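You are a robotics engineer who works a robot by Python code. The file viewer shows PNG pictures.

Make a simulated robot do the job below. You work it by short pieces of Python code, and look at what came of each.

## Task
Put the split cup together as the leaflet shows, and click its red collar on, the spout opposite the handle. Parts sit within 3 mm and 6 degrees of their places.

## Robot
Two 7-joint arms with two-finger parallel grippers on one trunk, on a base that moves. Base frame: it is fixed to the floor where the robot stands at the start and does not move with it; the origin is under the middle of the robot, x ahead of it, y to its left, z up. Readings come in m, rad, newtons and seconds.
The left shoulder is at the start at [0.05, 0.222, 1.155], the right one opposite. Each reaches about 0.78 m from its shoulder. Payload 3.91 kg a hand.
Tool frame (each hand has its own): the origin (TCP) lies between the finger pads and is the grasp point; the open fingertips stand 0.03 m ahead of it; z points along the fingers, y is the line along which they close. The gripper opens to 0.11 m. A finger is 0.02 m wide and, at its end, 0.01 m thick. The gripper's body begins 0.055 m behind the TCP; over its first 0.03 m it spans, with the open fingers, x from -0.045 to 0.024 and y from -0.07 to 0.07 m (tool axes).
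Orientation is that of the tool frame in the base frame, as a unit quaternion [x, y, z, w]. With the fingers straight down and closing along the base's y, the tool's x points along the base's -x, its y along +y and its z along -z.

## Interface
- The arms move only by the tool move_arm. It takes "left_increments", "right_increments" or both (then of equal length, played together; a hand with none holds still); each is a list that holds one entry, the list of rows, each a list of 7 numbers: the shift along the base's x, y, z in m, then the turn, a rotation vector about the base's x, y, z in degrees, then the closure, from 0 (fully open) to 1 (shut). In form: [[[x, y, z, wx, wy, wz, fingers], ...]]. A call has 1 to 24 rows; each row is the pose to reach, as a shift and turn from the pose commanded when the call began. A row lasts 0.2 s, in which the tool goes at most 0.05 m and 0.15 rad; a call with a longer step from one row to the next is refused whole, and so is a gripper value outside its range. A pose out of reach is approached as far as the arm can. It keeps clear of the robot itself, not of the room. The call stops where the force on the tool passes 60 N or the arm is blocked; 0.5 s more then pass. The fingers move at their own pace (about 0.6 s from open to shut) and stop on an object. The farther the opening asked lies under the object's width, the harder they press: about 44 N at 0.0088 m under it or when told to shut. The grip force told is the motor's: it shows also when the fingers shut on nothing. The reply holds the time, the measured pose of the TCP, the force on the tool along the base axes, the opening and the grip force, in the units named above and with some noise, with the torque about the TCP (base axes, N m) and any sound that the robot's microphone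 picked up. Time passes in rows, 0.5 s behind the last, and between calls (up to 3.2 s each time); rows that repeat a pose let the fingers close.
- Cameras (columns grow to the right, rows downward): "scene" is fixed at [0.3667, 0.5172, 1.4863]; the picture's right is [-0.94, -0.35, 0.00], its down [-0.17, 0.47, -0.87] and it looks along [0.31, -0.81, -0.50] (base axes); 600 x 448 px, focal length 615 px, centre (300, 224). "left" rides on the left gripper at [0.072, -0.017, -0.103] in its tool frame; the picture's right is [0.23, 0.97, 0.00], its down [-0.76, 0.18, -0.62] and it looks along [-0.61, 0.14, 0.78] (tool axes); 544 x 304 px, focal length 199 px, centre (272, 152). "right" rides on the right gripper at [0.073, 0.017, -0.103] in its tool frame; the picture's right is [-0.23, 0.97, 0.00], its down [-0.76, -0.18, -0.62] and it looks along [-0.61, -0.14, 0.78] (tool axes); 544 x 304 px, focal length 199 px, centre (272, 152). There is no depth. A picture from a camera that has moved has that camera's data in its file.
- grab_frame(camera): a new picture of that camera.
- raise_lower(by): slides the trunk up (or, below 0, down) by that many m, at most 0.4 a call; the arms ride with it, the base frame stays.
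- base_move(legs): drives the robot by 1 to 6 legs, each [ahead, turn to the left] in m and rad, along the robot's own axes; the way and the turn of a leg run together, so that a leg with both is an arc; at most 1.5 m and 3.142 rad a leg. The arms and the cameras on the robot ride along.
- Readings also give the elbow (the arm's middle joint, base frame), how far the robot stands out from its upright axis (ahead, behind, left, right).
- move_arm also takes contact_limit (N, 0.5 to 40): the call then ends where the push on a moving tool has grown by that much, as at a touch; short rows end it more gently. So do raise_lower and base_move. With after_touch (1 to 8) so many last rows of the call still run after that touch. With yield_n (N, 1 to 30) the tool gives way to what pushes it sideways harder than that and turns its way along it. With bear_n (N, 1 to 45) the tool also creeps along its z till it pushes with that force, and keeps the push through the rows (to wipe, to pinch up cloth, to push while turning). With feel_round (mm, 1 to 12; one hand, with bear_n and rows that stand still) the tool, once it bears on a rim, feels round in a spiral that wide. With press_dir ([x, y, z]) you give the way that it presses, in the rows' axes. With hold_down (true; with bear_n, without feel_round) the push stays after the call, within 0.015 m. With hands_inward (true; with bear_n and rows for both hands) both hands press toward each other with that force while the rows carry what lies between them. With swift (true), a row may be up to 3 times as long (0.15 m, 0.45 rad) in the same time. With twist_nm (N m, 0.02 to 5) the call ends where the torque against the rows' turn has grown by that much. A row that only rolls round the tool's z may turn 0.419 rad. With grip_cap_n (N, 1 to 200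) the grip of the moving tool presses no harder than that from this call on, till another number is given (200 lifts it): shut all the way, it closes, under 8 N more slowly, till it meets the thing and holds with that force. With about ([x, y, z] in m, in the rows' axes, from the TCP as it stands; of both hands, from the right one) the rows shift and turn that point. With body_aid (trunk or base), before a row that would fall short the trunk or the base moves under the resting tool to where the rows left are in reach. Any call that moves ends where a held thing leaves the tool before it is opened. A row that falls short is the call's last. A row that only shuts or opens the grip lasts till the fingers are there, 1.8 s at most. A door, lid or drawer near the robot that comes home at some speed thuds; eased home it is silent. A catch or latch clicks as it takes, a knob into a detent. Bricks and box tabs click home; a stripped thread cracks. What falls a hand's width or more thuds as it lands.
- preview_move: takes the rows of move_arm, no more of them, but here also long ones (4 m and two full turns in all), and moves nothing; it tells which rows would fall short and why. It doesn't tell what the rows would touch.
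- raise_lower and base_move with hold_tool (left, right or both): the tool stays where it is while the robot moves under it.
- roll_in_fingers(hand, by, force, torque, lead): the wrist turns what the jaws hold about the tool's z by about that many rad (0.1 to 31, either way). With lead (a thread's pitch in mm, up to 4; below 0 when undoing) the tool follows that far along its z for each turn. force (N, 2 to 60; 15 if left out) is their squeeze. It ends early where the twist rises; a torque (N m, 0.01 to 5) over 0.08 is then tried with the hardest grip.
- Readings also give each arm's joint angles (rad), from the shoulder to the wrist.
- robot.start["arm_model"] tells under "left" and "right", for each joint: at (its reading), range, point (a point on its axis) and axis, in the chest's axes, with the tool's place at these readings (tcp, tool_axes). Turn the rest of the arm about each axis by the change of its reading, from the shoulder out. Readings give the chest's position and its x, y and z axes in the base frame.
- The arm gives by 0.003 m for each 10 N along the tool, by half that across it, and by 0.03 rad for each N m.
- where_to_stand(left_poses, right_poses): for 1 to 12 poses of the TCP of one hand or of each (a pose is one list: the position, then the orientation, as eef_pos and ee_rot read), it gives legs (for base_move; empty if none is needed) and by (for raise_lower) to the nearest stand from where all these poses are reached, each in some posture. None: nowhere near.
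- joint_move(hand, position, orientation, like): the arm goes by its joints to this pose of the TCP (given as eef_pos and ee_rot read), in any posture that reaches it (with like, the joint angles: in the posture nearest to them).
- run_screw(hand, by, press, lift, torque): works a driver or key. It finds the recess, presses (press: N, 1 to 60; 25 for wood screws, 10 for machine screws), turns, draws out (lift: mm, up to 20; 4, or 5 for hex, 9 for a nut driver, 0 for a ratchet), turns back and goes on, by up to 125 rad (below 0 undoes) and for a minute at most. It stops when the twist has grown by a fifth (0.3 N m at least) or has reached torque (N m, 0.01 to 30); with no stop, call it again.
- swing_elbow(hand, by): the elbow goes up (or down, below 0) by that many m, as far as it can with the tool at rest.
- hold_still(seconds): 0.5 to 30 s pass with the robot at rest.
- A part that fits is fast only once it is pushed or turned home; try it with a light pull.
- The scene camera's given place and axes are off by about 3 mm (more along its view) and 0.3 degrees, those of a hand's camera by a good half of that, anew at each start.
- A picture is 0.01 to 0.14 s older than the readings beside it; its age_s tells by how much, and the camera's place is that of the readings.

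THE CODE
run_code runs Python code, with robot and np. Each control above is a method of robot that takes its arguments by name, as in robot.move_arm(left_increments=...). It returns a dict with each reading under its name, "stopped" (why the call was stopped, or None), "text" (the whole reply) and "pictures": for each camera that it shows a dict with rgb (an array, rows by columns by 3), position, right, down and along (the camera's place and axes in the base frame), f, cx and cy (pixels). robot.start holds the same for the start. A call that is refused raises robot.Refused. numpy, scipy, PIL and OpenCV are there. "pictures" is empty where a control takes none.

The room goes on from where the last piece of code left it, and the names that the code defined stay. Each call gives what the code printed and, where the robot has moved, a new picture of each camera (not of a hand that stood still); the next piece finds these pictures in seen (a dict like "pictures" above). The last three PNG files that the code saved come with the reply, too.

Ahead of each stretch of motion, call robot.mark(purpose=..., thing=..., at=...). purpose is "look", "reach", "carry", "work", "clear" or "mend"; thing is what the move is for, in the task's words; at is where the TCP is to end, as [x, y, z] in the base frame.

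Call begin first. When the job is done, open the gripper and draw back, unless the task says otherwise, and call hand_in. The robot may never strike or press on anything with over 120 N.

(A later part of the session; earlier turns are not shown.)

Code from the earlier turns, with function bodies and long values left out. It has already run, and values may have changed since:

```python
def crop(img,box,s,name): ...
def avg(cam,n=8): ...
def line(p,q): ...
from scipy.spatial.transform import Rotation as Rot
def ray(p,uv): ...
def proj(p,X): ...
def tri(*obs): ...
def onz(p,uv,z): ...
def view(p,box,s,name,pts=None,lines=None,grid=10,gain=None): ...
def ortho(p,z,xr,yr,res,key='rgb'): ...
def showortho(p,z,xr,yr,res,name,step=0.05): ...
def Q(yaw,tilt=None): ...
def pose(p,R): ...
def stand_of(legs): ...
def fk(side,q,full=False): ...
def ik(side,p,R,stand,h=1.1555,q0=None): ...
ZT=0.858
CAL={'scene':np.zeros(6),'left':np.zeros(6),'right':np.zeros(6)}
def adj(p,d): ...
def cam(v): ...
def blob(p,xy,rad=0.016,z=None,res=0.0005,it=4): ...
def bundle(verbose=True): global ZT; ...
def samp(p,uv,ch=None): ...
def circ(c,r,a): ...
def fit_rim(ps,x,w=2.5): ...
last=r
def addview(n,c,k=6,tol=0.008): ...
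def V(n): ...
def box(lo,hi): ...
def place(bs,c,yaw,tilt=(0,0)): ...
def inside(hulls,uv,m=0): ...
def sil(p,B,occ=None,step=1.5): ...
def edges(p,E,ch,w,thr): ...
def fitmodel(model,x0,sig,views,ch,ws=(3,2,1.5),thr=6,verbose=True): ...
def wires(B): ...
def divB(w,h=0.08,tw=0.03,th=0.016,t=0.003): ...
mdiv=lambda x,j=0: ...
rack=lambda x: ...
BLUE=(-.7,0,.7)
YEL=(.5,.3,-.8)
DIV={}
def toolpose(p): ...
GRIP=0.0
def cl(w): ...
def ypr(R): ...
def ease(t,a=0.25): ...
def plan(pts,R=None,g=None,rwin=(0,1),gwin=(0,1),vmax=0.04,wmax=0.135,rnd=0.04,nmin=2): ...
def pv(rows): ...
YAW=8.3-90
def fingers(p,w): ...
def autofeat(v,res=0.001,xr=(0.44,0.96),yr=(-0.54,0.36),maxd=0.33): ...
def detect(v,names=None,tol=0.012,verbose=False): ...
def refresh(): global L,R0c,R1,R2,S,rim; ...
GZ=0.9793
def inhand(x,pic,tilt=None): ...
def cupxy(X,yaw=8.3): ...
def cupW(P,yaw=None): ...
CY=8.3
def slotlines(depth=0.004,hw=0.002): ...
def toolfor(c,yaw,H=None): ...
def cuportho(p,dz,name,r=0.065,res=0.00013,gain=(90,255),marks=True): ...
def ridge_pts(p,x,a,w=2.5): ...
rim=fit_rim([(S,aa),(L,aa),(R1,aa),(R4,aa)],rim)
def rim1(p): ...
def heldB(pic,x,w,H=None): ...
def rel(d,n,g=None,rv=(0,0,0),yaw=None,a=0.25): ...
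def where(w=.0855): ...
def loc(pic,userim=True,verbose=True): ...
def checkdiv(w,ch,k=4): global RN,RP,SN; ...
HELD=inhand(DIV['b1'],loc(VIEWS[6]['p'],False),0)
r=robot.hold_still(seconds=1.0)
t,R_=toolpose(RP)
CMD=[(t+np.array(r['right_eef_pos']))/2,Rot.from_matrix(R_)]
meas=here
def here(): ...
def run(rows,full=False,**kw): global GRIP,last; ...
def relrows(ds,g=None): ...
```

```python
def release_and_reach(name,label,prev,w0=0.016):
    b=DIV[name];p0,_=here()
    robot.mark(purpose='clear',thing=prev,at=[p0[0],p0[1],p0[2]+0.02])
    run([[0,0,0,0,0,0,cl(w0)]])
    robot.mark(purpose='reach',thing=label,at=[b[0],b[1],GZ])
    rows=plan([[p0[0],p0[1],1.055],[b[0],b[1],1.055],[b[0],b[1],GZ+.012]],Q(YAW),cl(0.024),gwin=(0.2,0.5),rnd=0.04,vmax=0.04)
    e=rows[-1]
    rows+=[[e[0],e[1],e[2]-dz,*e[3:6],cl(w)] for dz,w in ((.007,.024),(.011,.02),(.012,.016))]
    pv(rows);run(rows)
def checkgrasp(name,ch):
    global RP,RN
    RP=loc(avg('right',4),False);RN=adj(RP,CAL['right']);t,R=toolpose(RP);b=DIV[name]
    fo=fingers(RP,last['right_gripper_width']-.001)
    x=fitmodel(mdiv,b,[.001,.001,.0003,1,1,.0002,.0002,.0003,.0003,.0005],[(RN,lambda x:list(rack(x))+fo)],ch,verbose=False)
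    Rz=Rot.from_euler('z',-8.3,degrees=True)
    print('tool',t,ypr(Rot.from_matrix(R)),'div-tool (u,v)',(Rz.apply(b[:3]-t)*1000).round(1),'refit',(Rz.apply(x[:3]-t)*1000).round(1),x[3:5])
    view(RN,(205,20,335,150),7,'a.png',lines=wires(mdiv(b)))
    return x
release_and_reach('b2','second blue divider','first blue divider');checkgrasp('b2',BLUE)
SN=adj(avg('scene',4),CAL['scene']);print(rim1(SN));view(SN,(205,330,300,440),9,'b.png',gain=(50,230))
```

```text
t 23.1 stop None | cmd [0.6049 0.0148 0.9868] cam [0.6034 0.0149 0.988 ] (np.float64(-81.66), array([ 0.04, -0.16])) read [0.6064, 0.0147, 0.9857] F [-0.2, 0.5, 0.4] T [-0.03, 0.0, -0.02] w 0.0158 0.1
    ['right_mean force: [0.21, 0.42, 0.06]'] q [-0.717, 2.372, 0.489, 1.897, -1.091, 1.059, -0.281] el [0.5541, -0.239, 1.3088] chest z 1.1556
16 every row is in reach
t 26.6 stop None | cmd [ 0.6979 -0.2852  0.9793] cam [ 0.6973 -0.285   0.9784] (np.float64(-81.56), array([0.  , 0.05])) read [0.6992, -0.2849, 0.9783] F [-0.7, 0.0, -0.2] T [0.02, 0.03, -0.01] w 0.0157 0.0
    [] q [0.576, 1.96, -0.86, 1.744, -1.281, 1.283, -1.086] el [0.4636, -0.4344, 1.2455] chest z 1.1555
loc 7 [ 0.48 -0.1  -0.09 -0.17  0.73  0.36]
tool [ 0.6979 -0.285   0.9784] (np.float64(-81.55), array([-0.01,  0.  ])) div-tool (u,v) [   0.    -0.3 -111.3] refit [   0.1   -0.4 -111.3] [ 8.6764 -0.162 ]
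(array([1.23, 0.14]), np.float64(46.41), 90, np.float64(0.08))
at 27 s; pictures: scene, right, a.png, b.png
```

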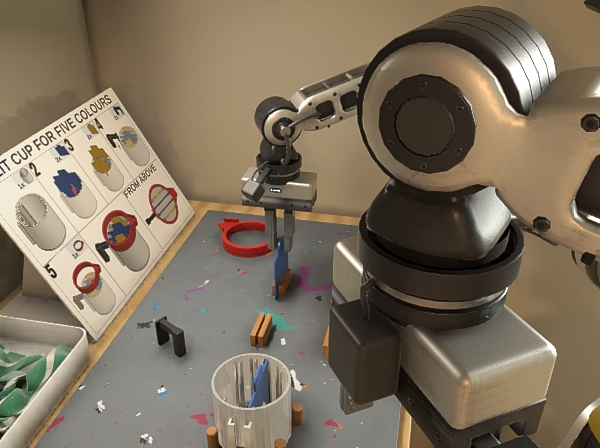

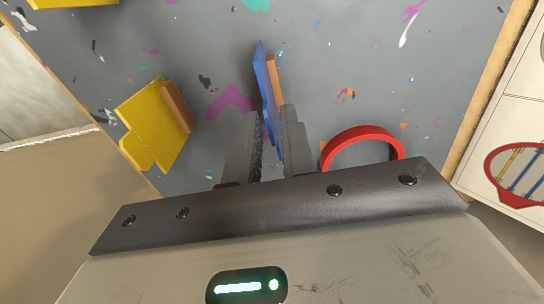

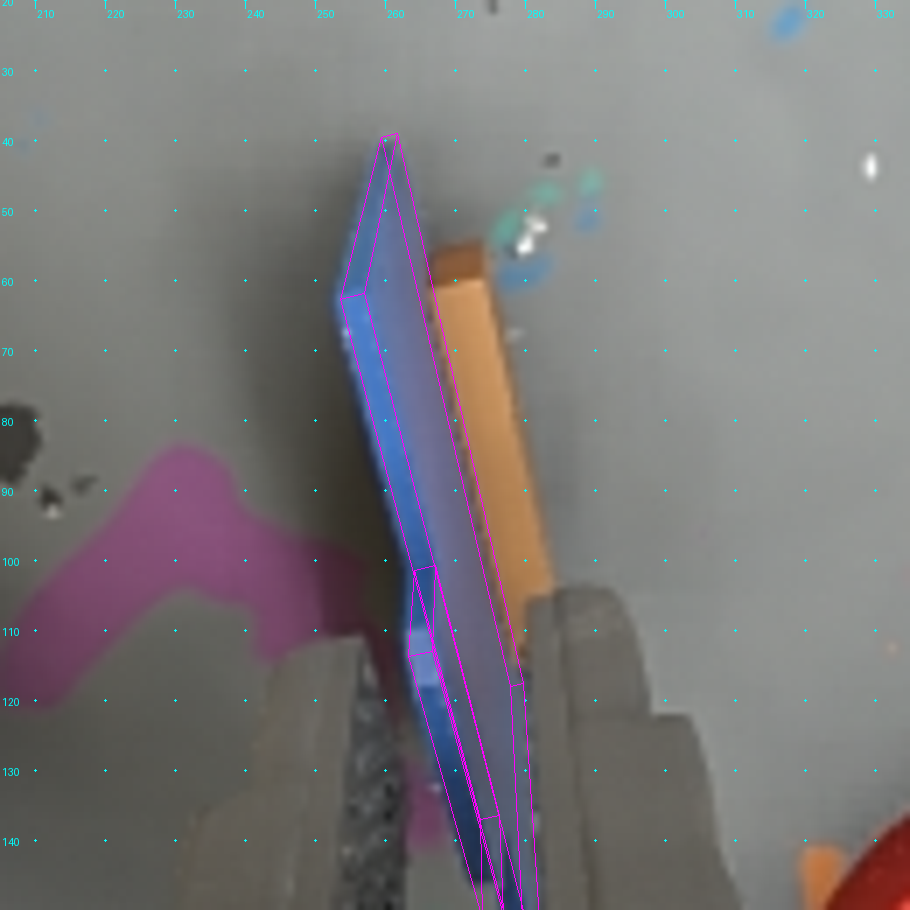

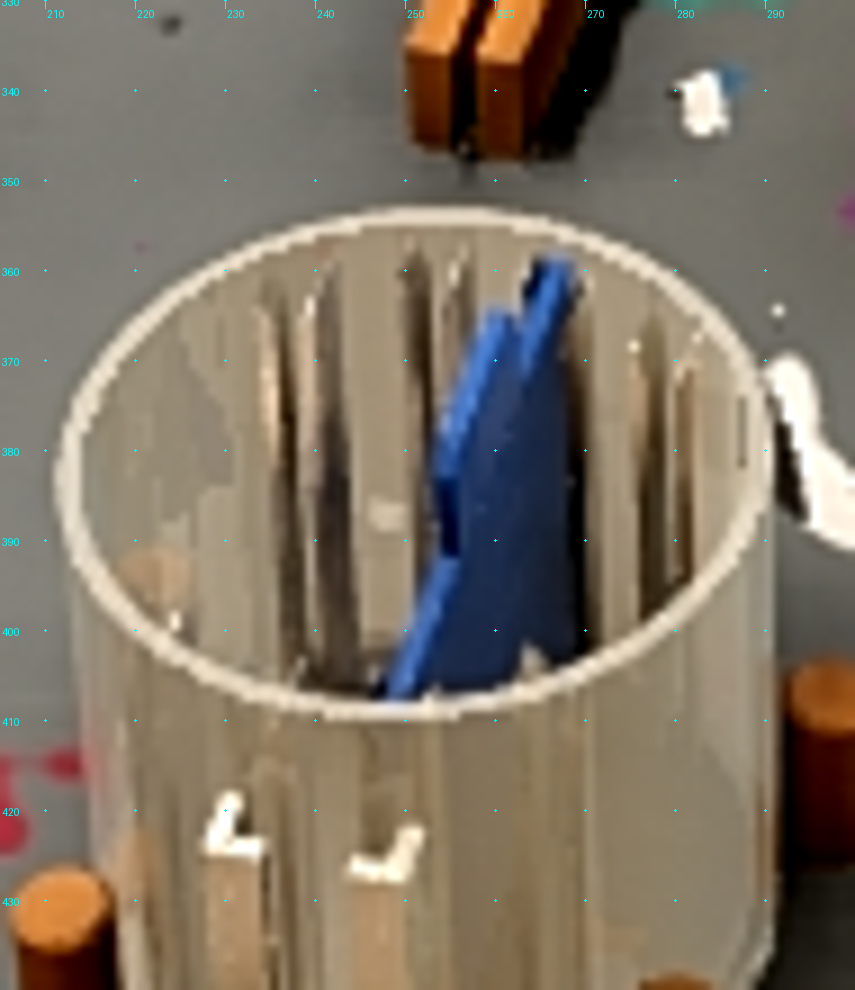

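```python
def update_rim():
    global rim
    SN=adj(avg('scene',4),CAL['scene']);d=rim1(SN);print('rim shift',d)
    rim=np.r_[cupW([d[0][0]/1000,d[0][1]/1000,0]),rim[3]]
def grip_and_carry(name,label,U,off=(0,0)):
    global HELD
    run([[0,0,0,0,0,0,1.0]])
    if last['right_gripper_width']<0.001: print('EMPTY');return
    b=DIV[name].copy();b[3]=8.35;b[2]=ZT
    HELD=inhand(b,loc(avg('right',4),False),0);print('held',HELD[0],ypr(HELD[1]))
    tp,TR=toolfor(cupW([U+off[0],off[1],0.005]),CY);p0,_=here()
    rows=plan([[p0[0],p0[1],tp[2]+.03],[tp[0],tp[1],tp[2]+.03],tp+[0,0,.013]],TR,rwin=(0.2,0.9),rnd=0.06,vmax=0.036)
    e=rows[-1];rows+=[[e[0],e[1],e[2]-dz,*e[3:]] for dz in (.005,.009,.012,.013)]
    pv(rows);robot.mark(purpose='carry',thing=label,at=[tp[0],tp[1],tp[2]-0.087]);run(rows)
update_rim()
grip_and_carry('b2','second blue divider',0.009)
x=checkdiv(.0855,BLUE);cuportho(RN,-.008,'b.png')
```

```text
rim shift (array([1.23, 0.13]), np.float64(46.41), 90, np.float64(0.08))
t 26.9 stop None | cmd [ 0.6979 -0.2852  0.9793] cam [ 0.6971 -0.285   0.9785] (np.float64(-81.57), array([-0.  ,  0.08])) read [0.699, -0.2849, 0.9783] F [-1.0, -0.6, 0.5] T [0.01, 0.05, -0.03] w 0.0019 43.7
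    ['right_mean force: [-0.12, -0.29, 0.3]'] q [0.576, 1.96, -0.86, 1.744, -1.281, 1.285, -1.086] el [0.4636, -0.4344, 1.2455] chest z 1.1555
loc 8 [ 0.66 -0.05 -0.14 -0.41  0.73  0.04]
held [-0.0002  0.0002  0.1118] (np.float64(-89.89), array([-0.06,  0.02]))
19 every row is in reach
t 30.9 stop None | cmd [0.6237 0.0182 1.0691] cam [0.6227 0.0204 1.0699] (np.float64(-81.49), array([-0.09,  0.03])) read [0.6252, 0.0192, 1.0704] F [-0.1, -0.1, 0.2] T [0.0, 0.02, -0.03] w 0.0019 43.6
    [] q [-0.62, 2.358, 0.597, 1.751, -0.977, 1.311, -0.391] el [0.5416, -0.2498, 1.3229] chest z 1.1556
loc 20 [ 0.86  0.22 -0.3  -0.44  1.23  0.74]
as gripped bottom -v [  9.6 -40.9   6.3] +v [ 9.4 44.6  6.1] mid [9.5 1.9 6.2] top mid [ 9.4  2.  86.2]
seen bottom -v [ 10.2 -41.5   6.7] +v [ 9.8 44.   6. ] mid [10.   1.2  6.4] top mid [ 9.8  1.9 86.4]
at 31 s; pictures: scene, right, b.png
```

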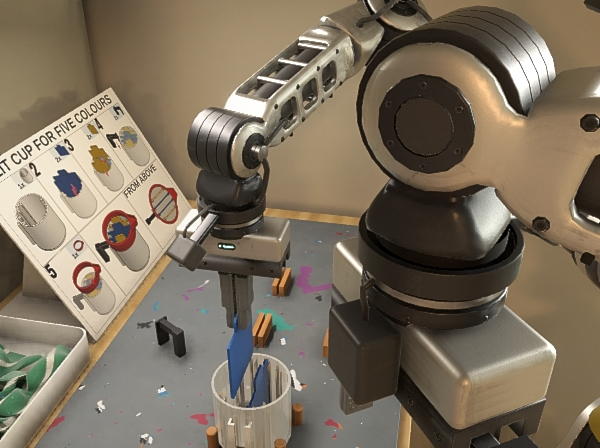

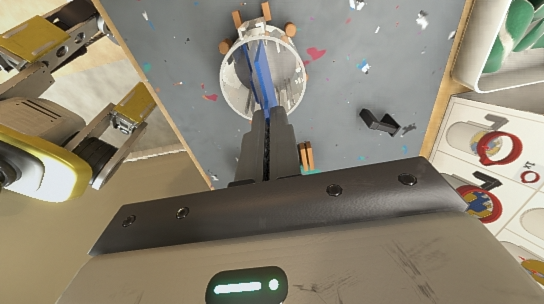

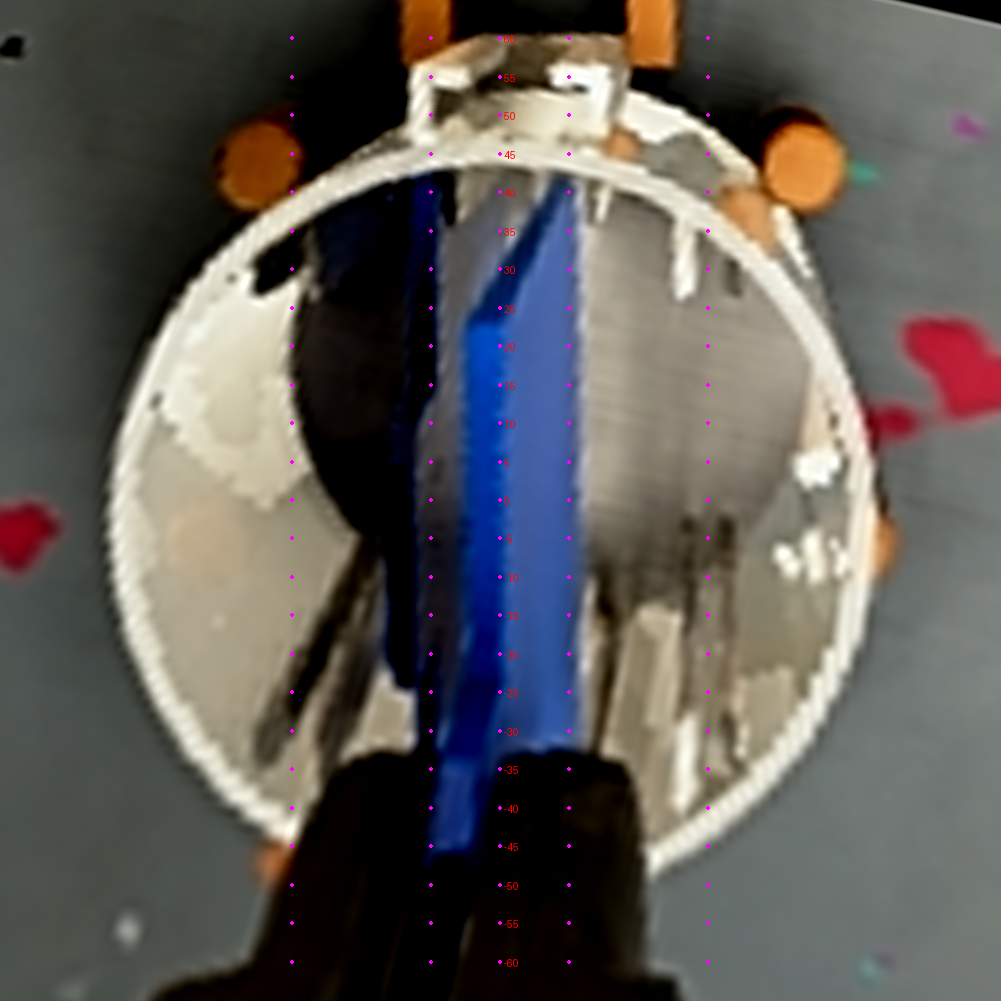

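```python
def insert(du,dv,h):
    D=h+82.3
    zs=[1,3,6,10]+list(np.arange(15,D-3,5))+[D-1,D+1,D+3,D+5]
    return run(relrows([[du*(0.8 if i==0 else 1),dv*(0.8 if i==0 else 1),-z] for i,z in enumerate(zs)]),contact_limit=6)
insert(-0.8,-1.8,6.3);where();
SN=adj(avg('scene',4),CAL['scene']);print(rim1(SN));view(SN,(205,330,300,440),9,'b.png',gain=(50,230))
```

```text
t 36.0 stop stopped in row 23 (right hand): the force on the tool changed by as much as was asked; the commanded pose now lies on the row's line, as far along as the tool got | cmd [0.6229 0.0167 0.9829] cam [0.6216 0.017  0.983 ] (np.float64(-81.59), array([0.03, 0.05])) read [0.6241, 0.0164, 0.9828] F [0.0, -0.2, 0.2] T [-0.02, -0.01, 0.0] w 0.0019 44.0
    ["stopped in row 23 (right hand): the force on the tool changed by as much as was asked; the commanded pose now lies on the row's line, as far along as the tool got"] q [-0.77, 2.356, 0.52, 1.824, -1.096, 1.084, -0.33] el [0.5592, -0.236, 1.2993] chest z 1.1556
bottom -v [  6.8 -43.5 -81.1] +v [  6.8  42.  -81. ] mid [  6.8  -0.7 -81.1] top mid [ 6.8 -0.8 -1.1]
(array([-0.98, -0.48]), np.float64(46.41), 78, np.float64(0.08))
at 36 s; pictures: scene, right, b.png
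```

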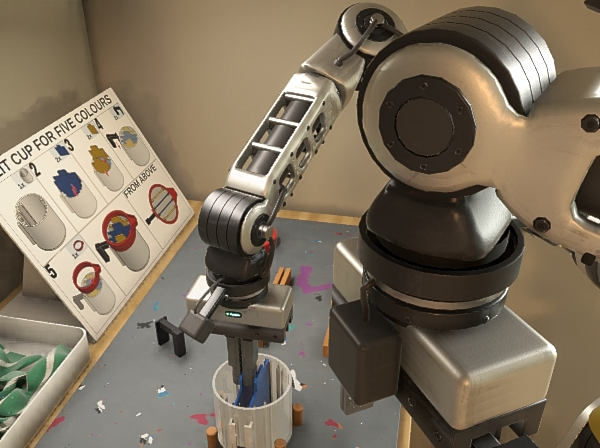

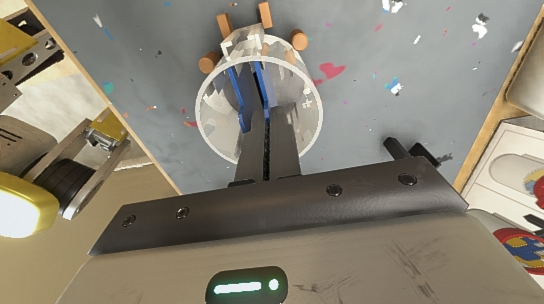

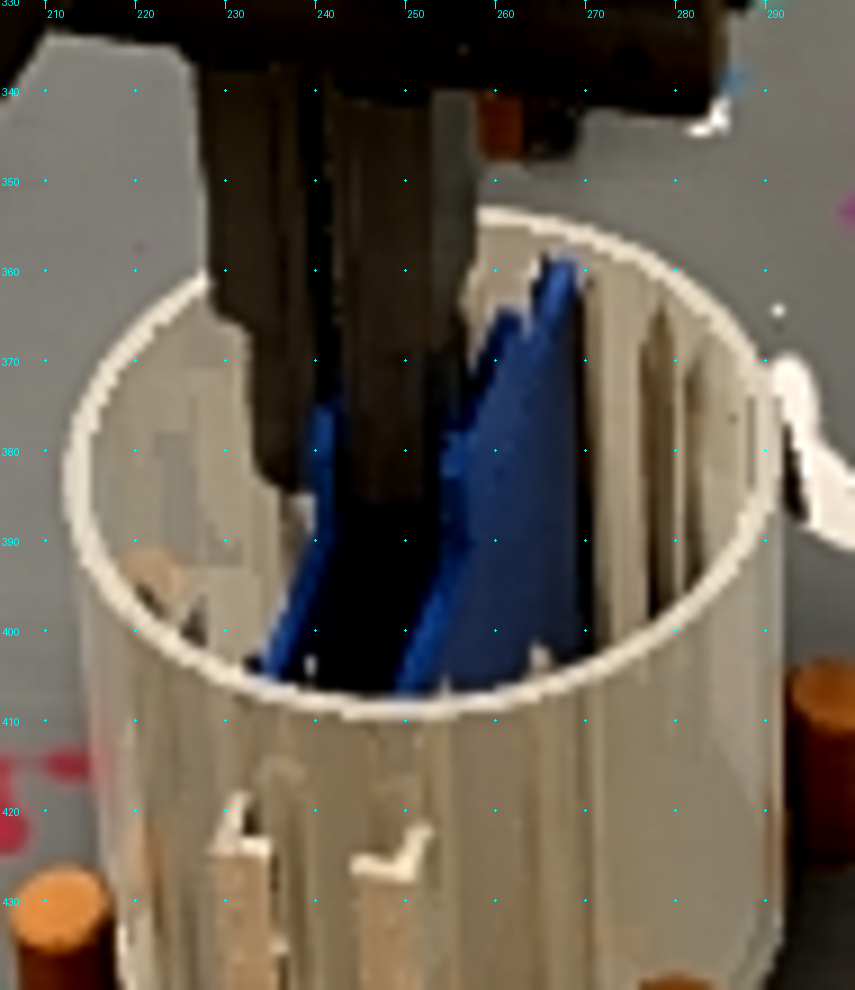

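```python
def rise_then(pts,R,g,zs=(.004,.011,.021),**kw):
    CMD[0][2]+=zs[-1]
    try: rows=plan(pts,R,g,**kw)
    finally: CMD[0][2]-=zs[-1]
    for r_ in rows: r_[2]+=zs[-1]
    return [[0,0,z,0,0,0,GRIP] for z in zs]+rows[1:]
def release_and_reach(name,label,prev,w0=0.008):
    b=DIV[name];p0,_=here()
    robot.mark(purpose='clear',thing=prev,at=[p0[0],p0[1],p0[2]+0.02])
    run([[0,0,0,0,0,0,cl(w0)]])
    robot.mark(purpose='reach',thing=label,at=[b[0],b[1],GZ])
    rows=rise_then([[p0[0],p0[1],1.055],[b[0],b[1],1.055],[b[0],b[1],GZ+.012]],Q(YAW),cl(0.024),gwin=(0.2,0.5),rnd=0.04,vmax=0.04)
    e=rows[-1]
    rows+=[[e[0],e[1],e[2]-dz,*e[3:6],cl(w)] for dz,w in ((.007,.024),(.011,.02),(.012,.016))]
    pv(rows);run(rows)
GZ=0.9805
release_and_reach('y1','first yellow divider','second blue divider');checkgrasp('y1',YEL)
update_rim();SN=adj(avg('scene',4),CAL['scene']);view(SN,(205,330,300,440),9,'b.png',gain=(50,230))
```

```text
t 36.5 stop None | cmd [0.6229 0.0167 0.9829] cam [0.6216 0.017  0.983 ] (np.float64(-81.58), array([0.02, 0.06])) read [0.6241, 0.0163, 0.9827] F [0.3, 0.0, 0.3] T [-0.02, 0.0, 0.01] w 0.0074 0.0
    ['right_mean force: [-0.21, -0.16, -0.01]'] q [-0.77, 2.356, 0.518, 1.824, -1.096, 1.084, -0.33] el [0.5592, -0.236, 1.2993] chest z 1.1556
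14 every row is in reach
t 40.4 stop None | cmd [ 0.5699 -0.1721  0.9805] cam [ 0.5693 -0.1729  0.979 ] (np.float64(-81.73), array([-0.08, -0.02])) read [0.5716, -0.1716, 0.9802] F [-0.9, 0.2, 0.0] T [0.01, 0.01, 0.0] w 0.0165 0.0
    [] q [-0.621, 1.265, 0.824, 2.311, -1.635, 1.869, -0.424] el [0.4728, -0.4341, 1.0855] chest z 1.1559
loc 12 [ 0.47 -0.4  -0.88  0.48  0.43 -0.69]
tool [ 0.5699 -0.1721  0.9794] (np.float64(-81.69), array([-0.05, -0.01])) div-tool (u,v) [   0.1   -0.1 -112.6] refit [  -0.    -0.8 -112.6] [8.407  0.2153]
rim shift (array([-1.94, -0.52]), np.float64(46.39), 88, np.float64(0.08))
at 40 s; pictures: scene, right, a.png, b.png
```

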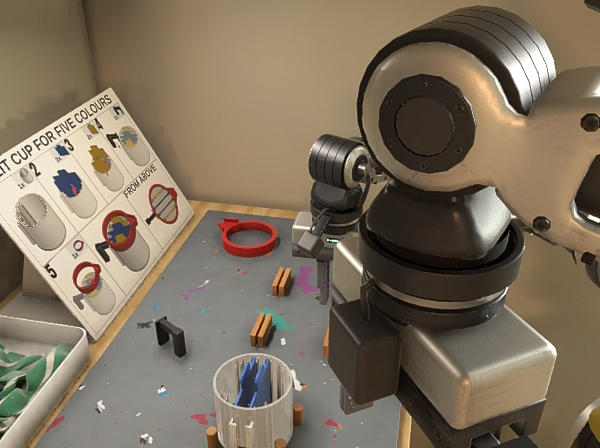

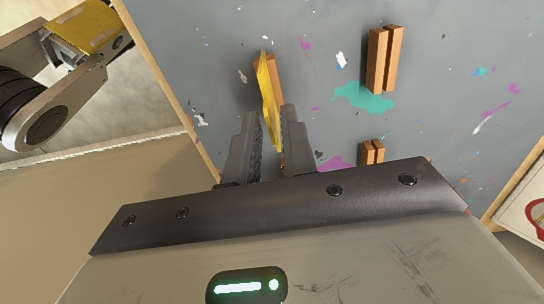

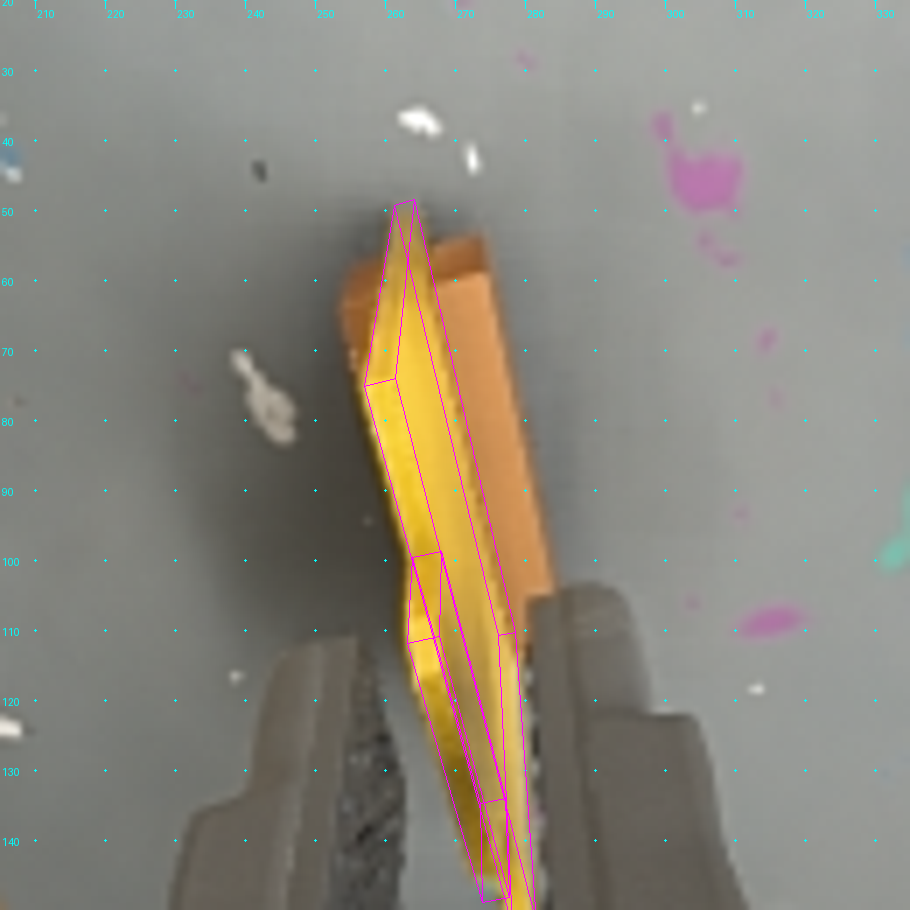

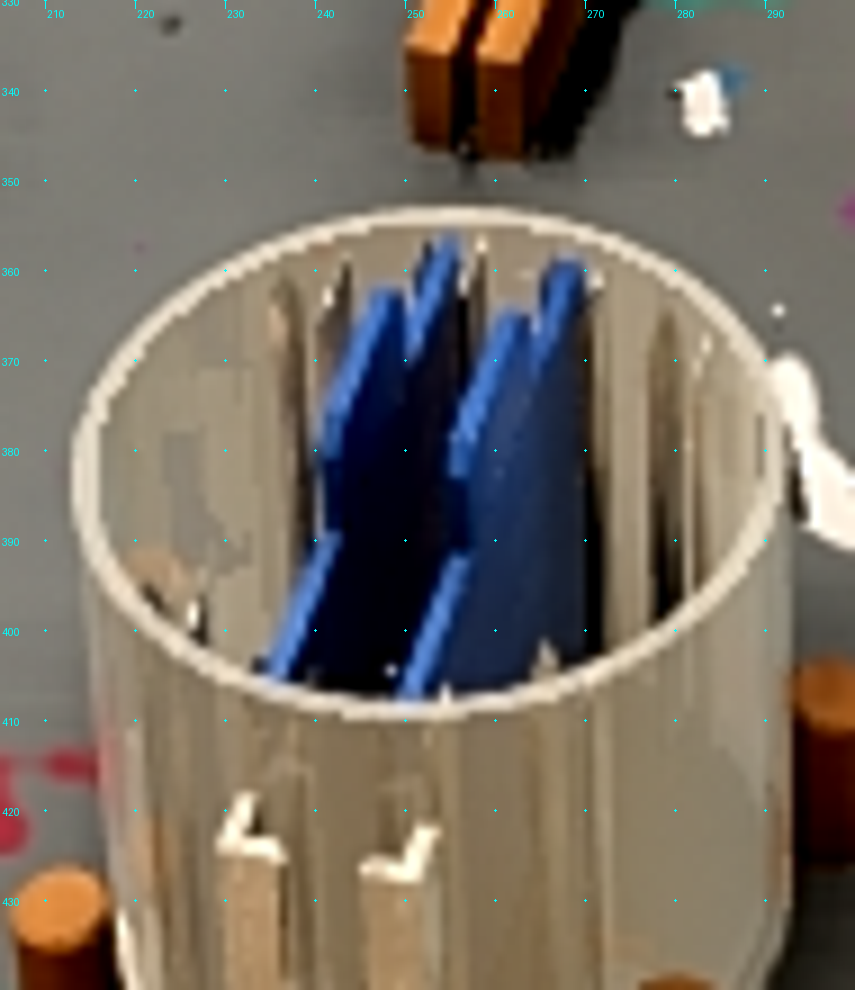

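```python
grip_and_carry('y1','first yellow divider',-0.027,off=(0.0004,-0.0008))
x=checkdiv(.0675,YEL);cuportho(RN,-.008,'b.png')
```

```text
t 41.0 stop None | cmd [ 0.5699 -0.1721  0.9805] cam [ 0.5692 -0.173   0.979 ] (np.float64(-81.73), array([-0.08,  0.01])) read [0.5716, -0.1716, 0.9802] F [-1.4, 0.2, 1.3] T [-0.03, 0.02, 0.03] w 0.0018 43.9
    ['right_mean force: [-0.4, -0.03, 0.05]'] q [-0.621, 1.265, 0.824, 2.311, -1.634, 1.869, -0.424] el [0.4768, -0.4333, 1.0881] chest z 1.1559
loc 13 [ 0.38 -0.37 -0.88  0.79  0.57 -0.3 ]
held [-0.      0.0002  0.1126] (np.float64(-90.05), array([-0.  ,  0.04]))
14 every row is in reach
t 44.0 stop None | cmd [0.5867 0.0113 1.0699] cam [0.5876 0.0109 1.0689] (np.float64(-81.74), array([0.06, 0.14])) read [0.5882, 0.0112, 1.0696] F [-0.7, 0.0, 0.0] T [-0.01, -0.02, 0.0] w 0.0018 44.0
    [] q [-0.819, 2.162, 0.977, 1.904, -1.178, 1.504, -0.164] el [0.5634, -0.2775, 1.27] chest z 1.1561
loc 19 [-0.84 -0.44 -1.09 -1.07  2.03 -0.21]
as gripped bottom -v [-26.1 -34.    4.7] +v [-26.2  33.5   4.7] mid [-26.2  -0.2   4.7] top mid [-26.1  -0.3  84.7]
seen bottom -v [-25.7 -34.3   4.2] +v [-25.7  33.2   3.9] mid [-25.7  -0.6   4.1] top mid [-25.6  -0.2  84.1]
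at 44 s; pictures: scene, right, b.png
```

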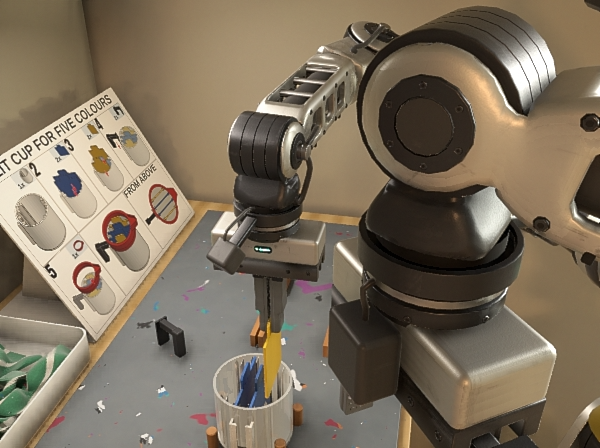

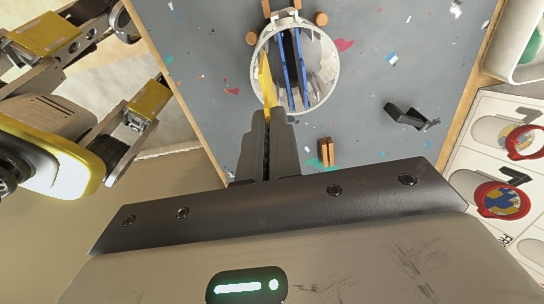

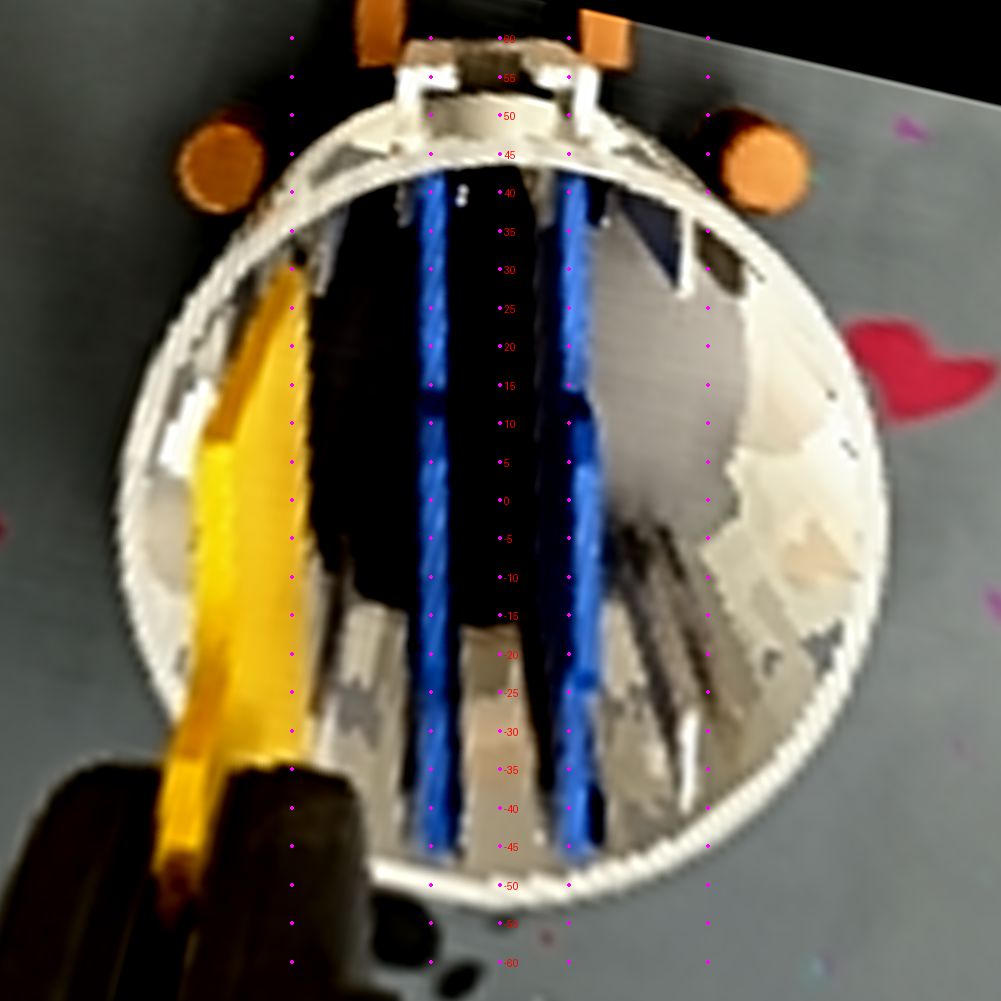

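```python
insert(-0.3,0.1,4.5);where(.0675);
SN=adj(avg('scene',4),CAL['scene']);print(rim1(SN));view(SN,(205,330,300,440),9,'b.png',gain=(50,230))
```

```text
t 48.9 stop stopped in row 22 (right hand): the force on the tool changed by as much as was asked; the commanded pose now lies on the row's line, as far along as the tool got | cmd [0.5871 0.012  0.9845] cam [0.5871 0.0113 0.9844] (np.float64(-81.7), array([-0.03,  0.06])) read [0.5871, 0.0127, 0.9846] F [0.1, -0.6, 0.6] T [0.0, -0.02, 0.01] w 0.0018 44.1
    ["stopped in row 22 (right hand): the force on the tool changed by as much as was asked; the commanded pose now lies on the row's line, as far along as the tool got"] q [-0.88, 2.203, 0.764, 1.967, -1.281, 1.234, -0.136] el [0.5722, -0.2621, 1.2649] chest z 1.1556
bottom -v [-26.3 -34.5 -80.5] +v [-26.3  33.  -80.5] mid [-26.3  -0.8 -80.5] top mid [-26.2  -0.8  -0.5]
(array([ 1.32, -0.09]), np.float64(46.45), 82, np.float64(0.12))
at 49 s; pictures: scene, right, b.png
```

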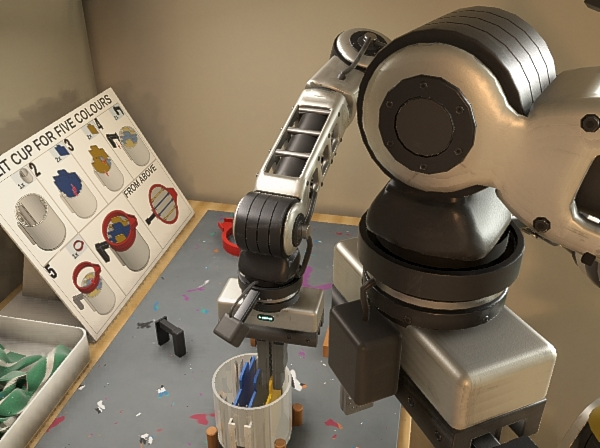

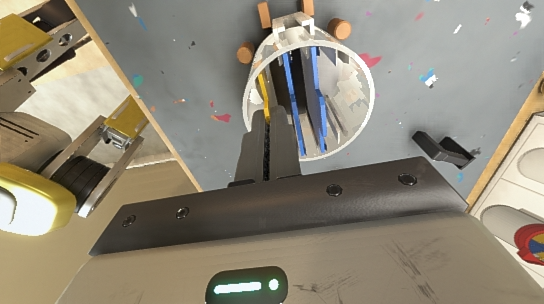

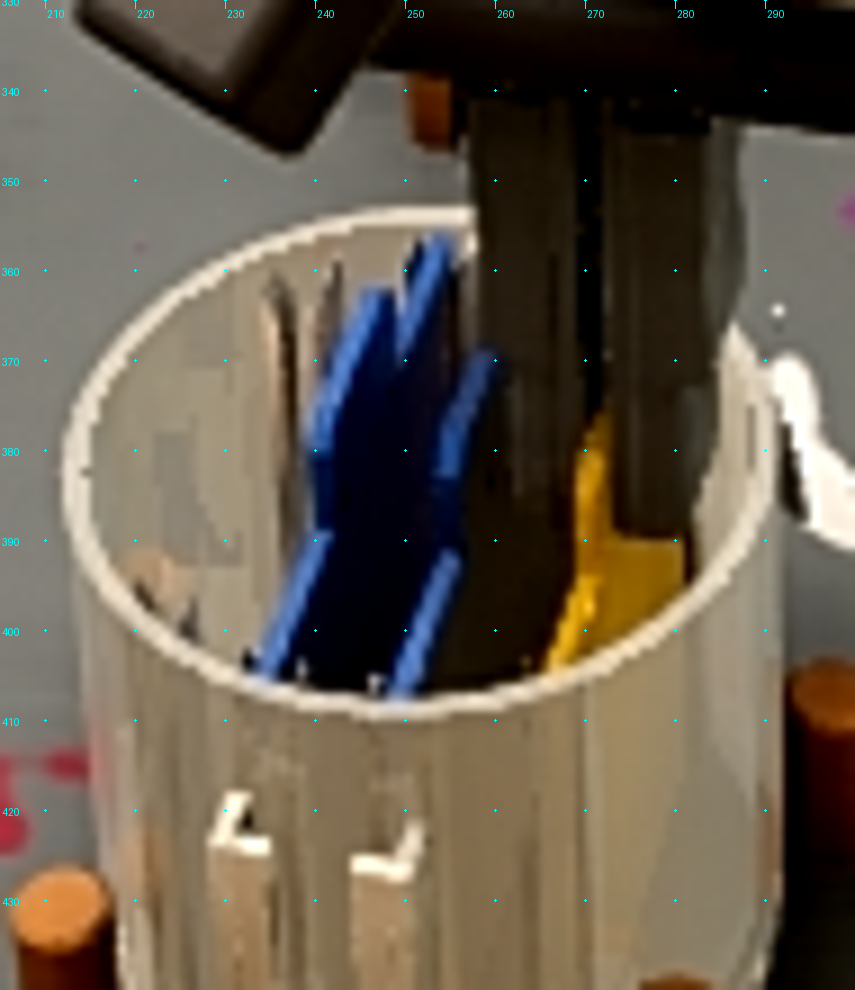

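```python
HV=[loc(avg('right',6),False)]
release_and_reach('y2','second yellow divider','first yellow divider');checkgrasp('y2',YEL)
update_rim();SN=adj(avg('scene',4),CAL['scene']);view(SN,(205,330,300,440),9,'b.png',gain=(50,230))
```

```text
loc 12 [-0.34 -0.88 -0.08  0.42  0.45  0.49]
t 49.5 stop None | cmd [0.5871 0.012  0.9845] cam [0.5872 0.0103 0.9833] (np.float64(-81.67), array([0.02, 0.  ])) read [0.5887, 0.0101, 0.9839] F [0.0, 0.3, -0.7] T [0.02, -0.01, 0.01] w 0.0074 0.0
    ['right_mean force: [0.04, -0.23, 0.63]'] q [-0.878, 2.199, 0.763, 1.969, -1.283, 1.236, -0.138] el [0.5729, -0.2619, 1.2634] chest z 1.1556
18 every row is in reach
t 55.0 stop None | cmd [ 0.5889 -0.3009  0.9805] cam [ 0.5878 -0.3036  0.9795] (np.float64(-81.52), array([-0.  , -0.03])) read [0.588, -0.3019, 0.9788] F [-0.1, 0.6, -0.4] T [-0.01, -0.03, -0.02] w 0.0155 0.0
    [] q [0.883, 2.257, -1.196, 2.182, -1.321, 1.189, -0.997] el [0.3744, -0.4649, 1.2703] chest z 1.1556
loc 4 [ 0.07 -1.48 -0.1   1.18 -0.21  0.72]
tool [ 0.5879 -0.3023  0.9785] (np.float64(-81.55), array([ 0.06, -0.06])) div-tool (u,v) [   1.2    1.3 -111.8] refit [   1.2    1.  -111.8] [8.8996 0.0789]
rim shift (array([ 1.7 , -0.13]), np.float64(46.4), 90, np.float64(0.08))
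at 55 s; pictures: scene, right, a.png, b.png
```

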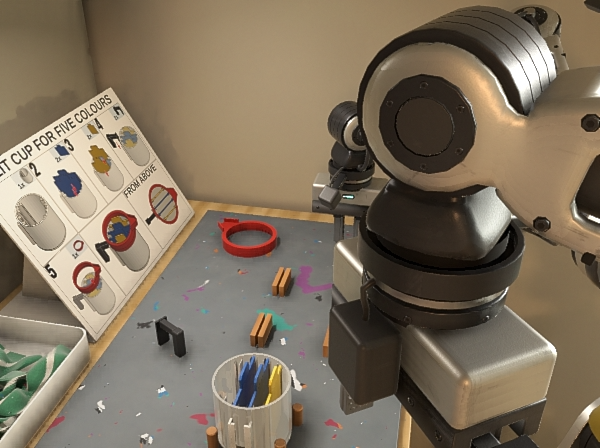

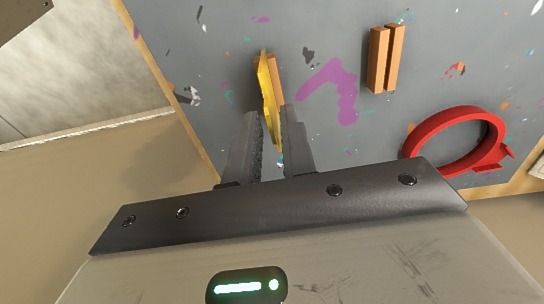

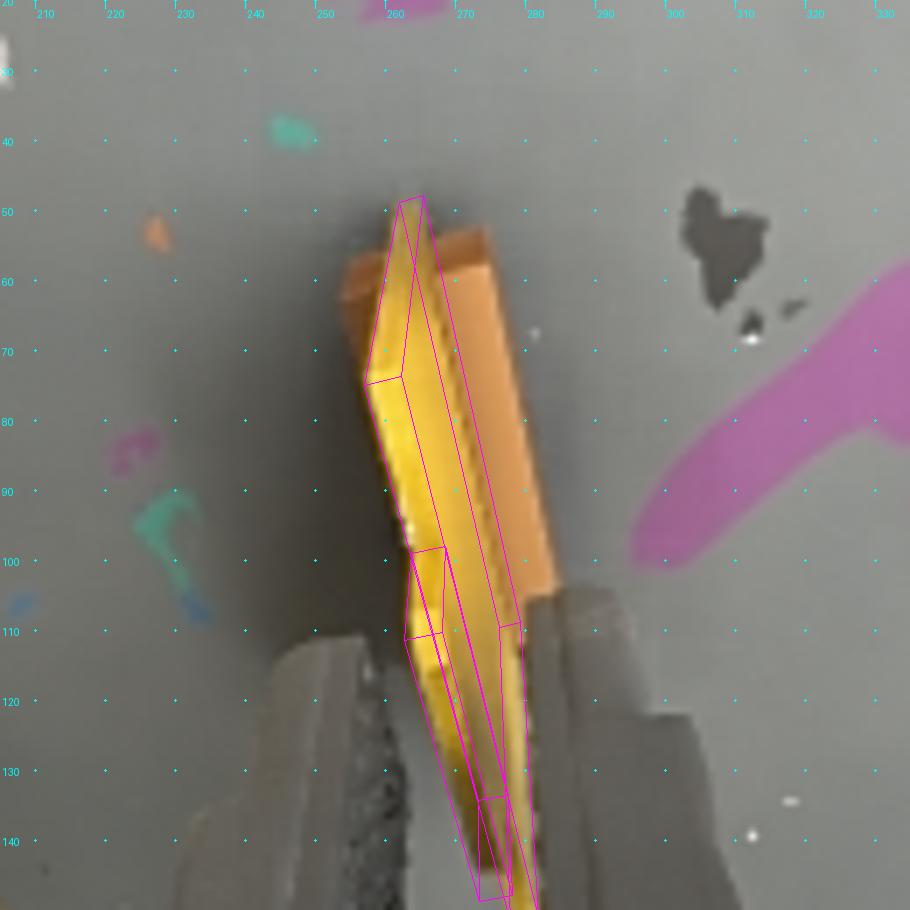

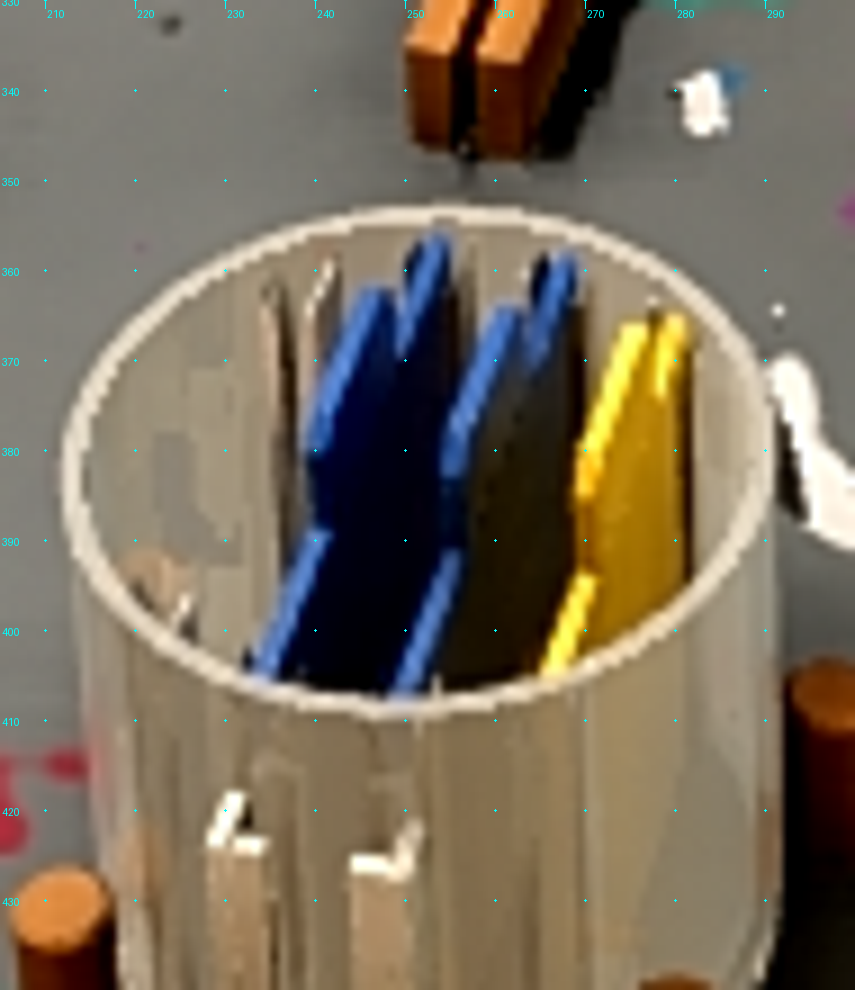

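```python
addview('R5','right',tol=0.005);print()
DIV['y2'][0]-=0.0007
grip_and_carry('y2','second yellow divider',0.027,off=(-0.0006,-0.0005))
x=checkdiv(.0675,YEL);cuportho(RN,-.008,'b.png')
```

```text
R5 4; 
t 55.6 stop None | cmd [ 0.5889 -0.3009  0.9805] cam [ 0.5878 -0.3036  0.9797] (np.float64(-81.53), array([-0.01, -0.03])) read [0.588, -0.3019, 0.979] F [0.4, -0.1, 0.1] T [-0.01, -0.01, 0.01] w 0.0016 44.1
    ['right_mean force: [0.0, 0.22, 0.29]'] q [0.883, 2.257, -1.194, 2.18, -1.319, 1.19, -0.998] el [0.3744, -0.4649, 1.2703] chest z 1.1556
loc 4 [ 0.11 -1.44 -0.18  1.16 -0.12  0.79]
held [0.0013 0.0003 0.1121] (np.float64(-89.92), array([ 0.07, -0.05]))
19 every row is in reach
t 59.6 stop None | cmd [0.6407 0.0178 1.0693] cam [0.6375 0.0163 1.0689] (np.float64(-81.5), array([ 0.06, -0.04])) read [0.6399, 0.0158, 1.0681] F [0.5, 0.2, -1.1] T [0.0, 0.02, 0.0] w 0.0016 44.1
    [] q [-0.644, 2.346, 0.595, 1.707, -0.991, 1.316, -0.429] el [0.5473, -0.2494, 1.3198] chest z 1.1569
loc 20 [ 0.78 -1.26 -0.22 -0.52  0.86  1.2 ]
as gripped bottom -v [ 24.3 -34.6   4. ] +v [24.2 32.9  4. ] mid [24.3 -0.8  4. ] top mid [24.2 -0.8 84. ]
seen bottom -v [ 24.9 -35.1   4.3] +v [24.6 32.4  4.1] mid [24.7 -1.3  4.2] top mid [24.2 -1.1 84.2]
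at 60 s; pictures: scene, right, b.png
```

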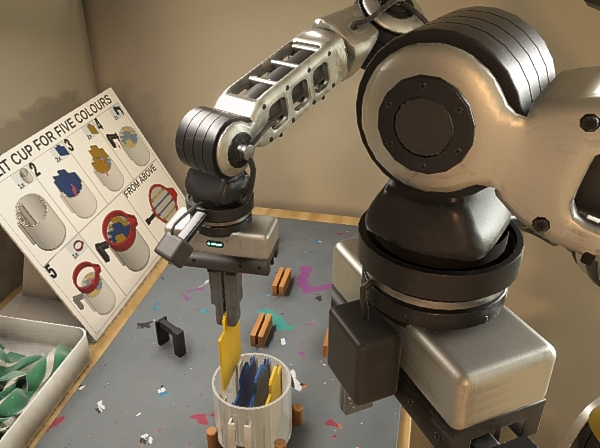

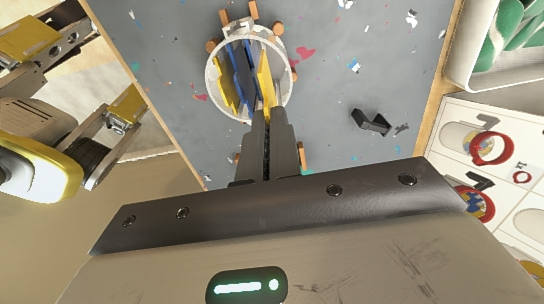

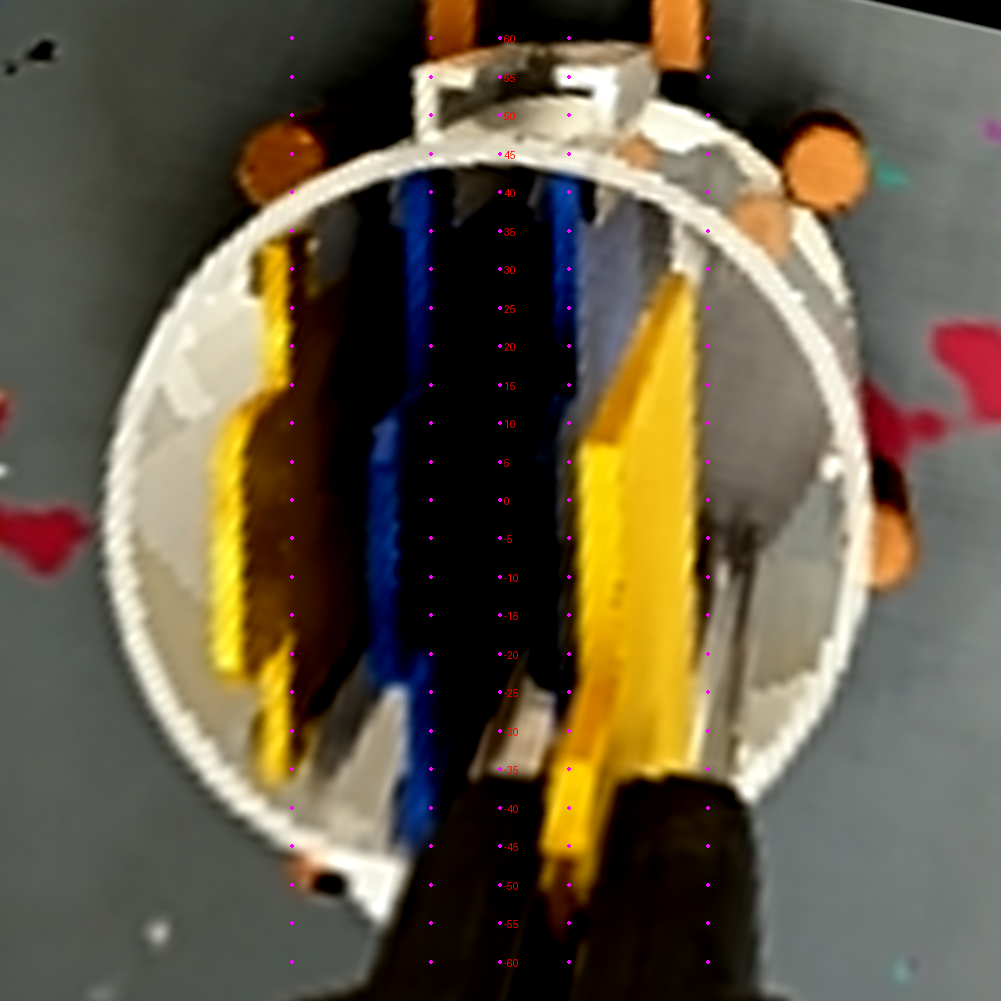

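```python
HV.append(RP)
insert(2.1,0.8,4.1);where(.0675);
SN=adj(avg('scene',4),CAL['scene']);print(rim1(SN));view(SN,(205,330,300,440),9,'b.png',gain=(50,230))
```

```text
t 64.6 stop stopped in row 22 (right hand): the force on the tool changed by as much as was asked; the commanded pose now lies on the row's line, as far along as the tool got | cmd [0.6408 0.0191 0.9834] cam [0.6404 0.0188 0.9834] (np.float64(-81.46), array([ 0.  , -0.08])) read [0.6411, 0.0195, 0.9834] F [-0.4, -0.9, 0.9] T [-0.01, -0.02, 0.0] w 0.0016 43.7
    ["stopped in row 22 (right hand): the force on the tool changed by as much as was asked; the commanded pose now lies on the row's line, as far along as the tool got"] q [-0.806, 2.356, 0.532, 1.749, -1.086, 1.1, -0.387] el [0.5602, -0.2297, 1.2963] chest z 1.1568
bottom -v [ 26.4 -33.4 -80.9] +v [ 26.2  34.1 -81. ] mid [ 26.3   0.3 -81. ] top mid [26.3  0.4 -1. ]
(array([0.09, 0.12]), np.float64(46.42), 80, np.float64(0.09))
at 65 s; pictures: scene, right, b.png
```

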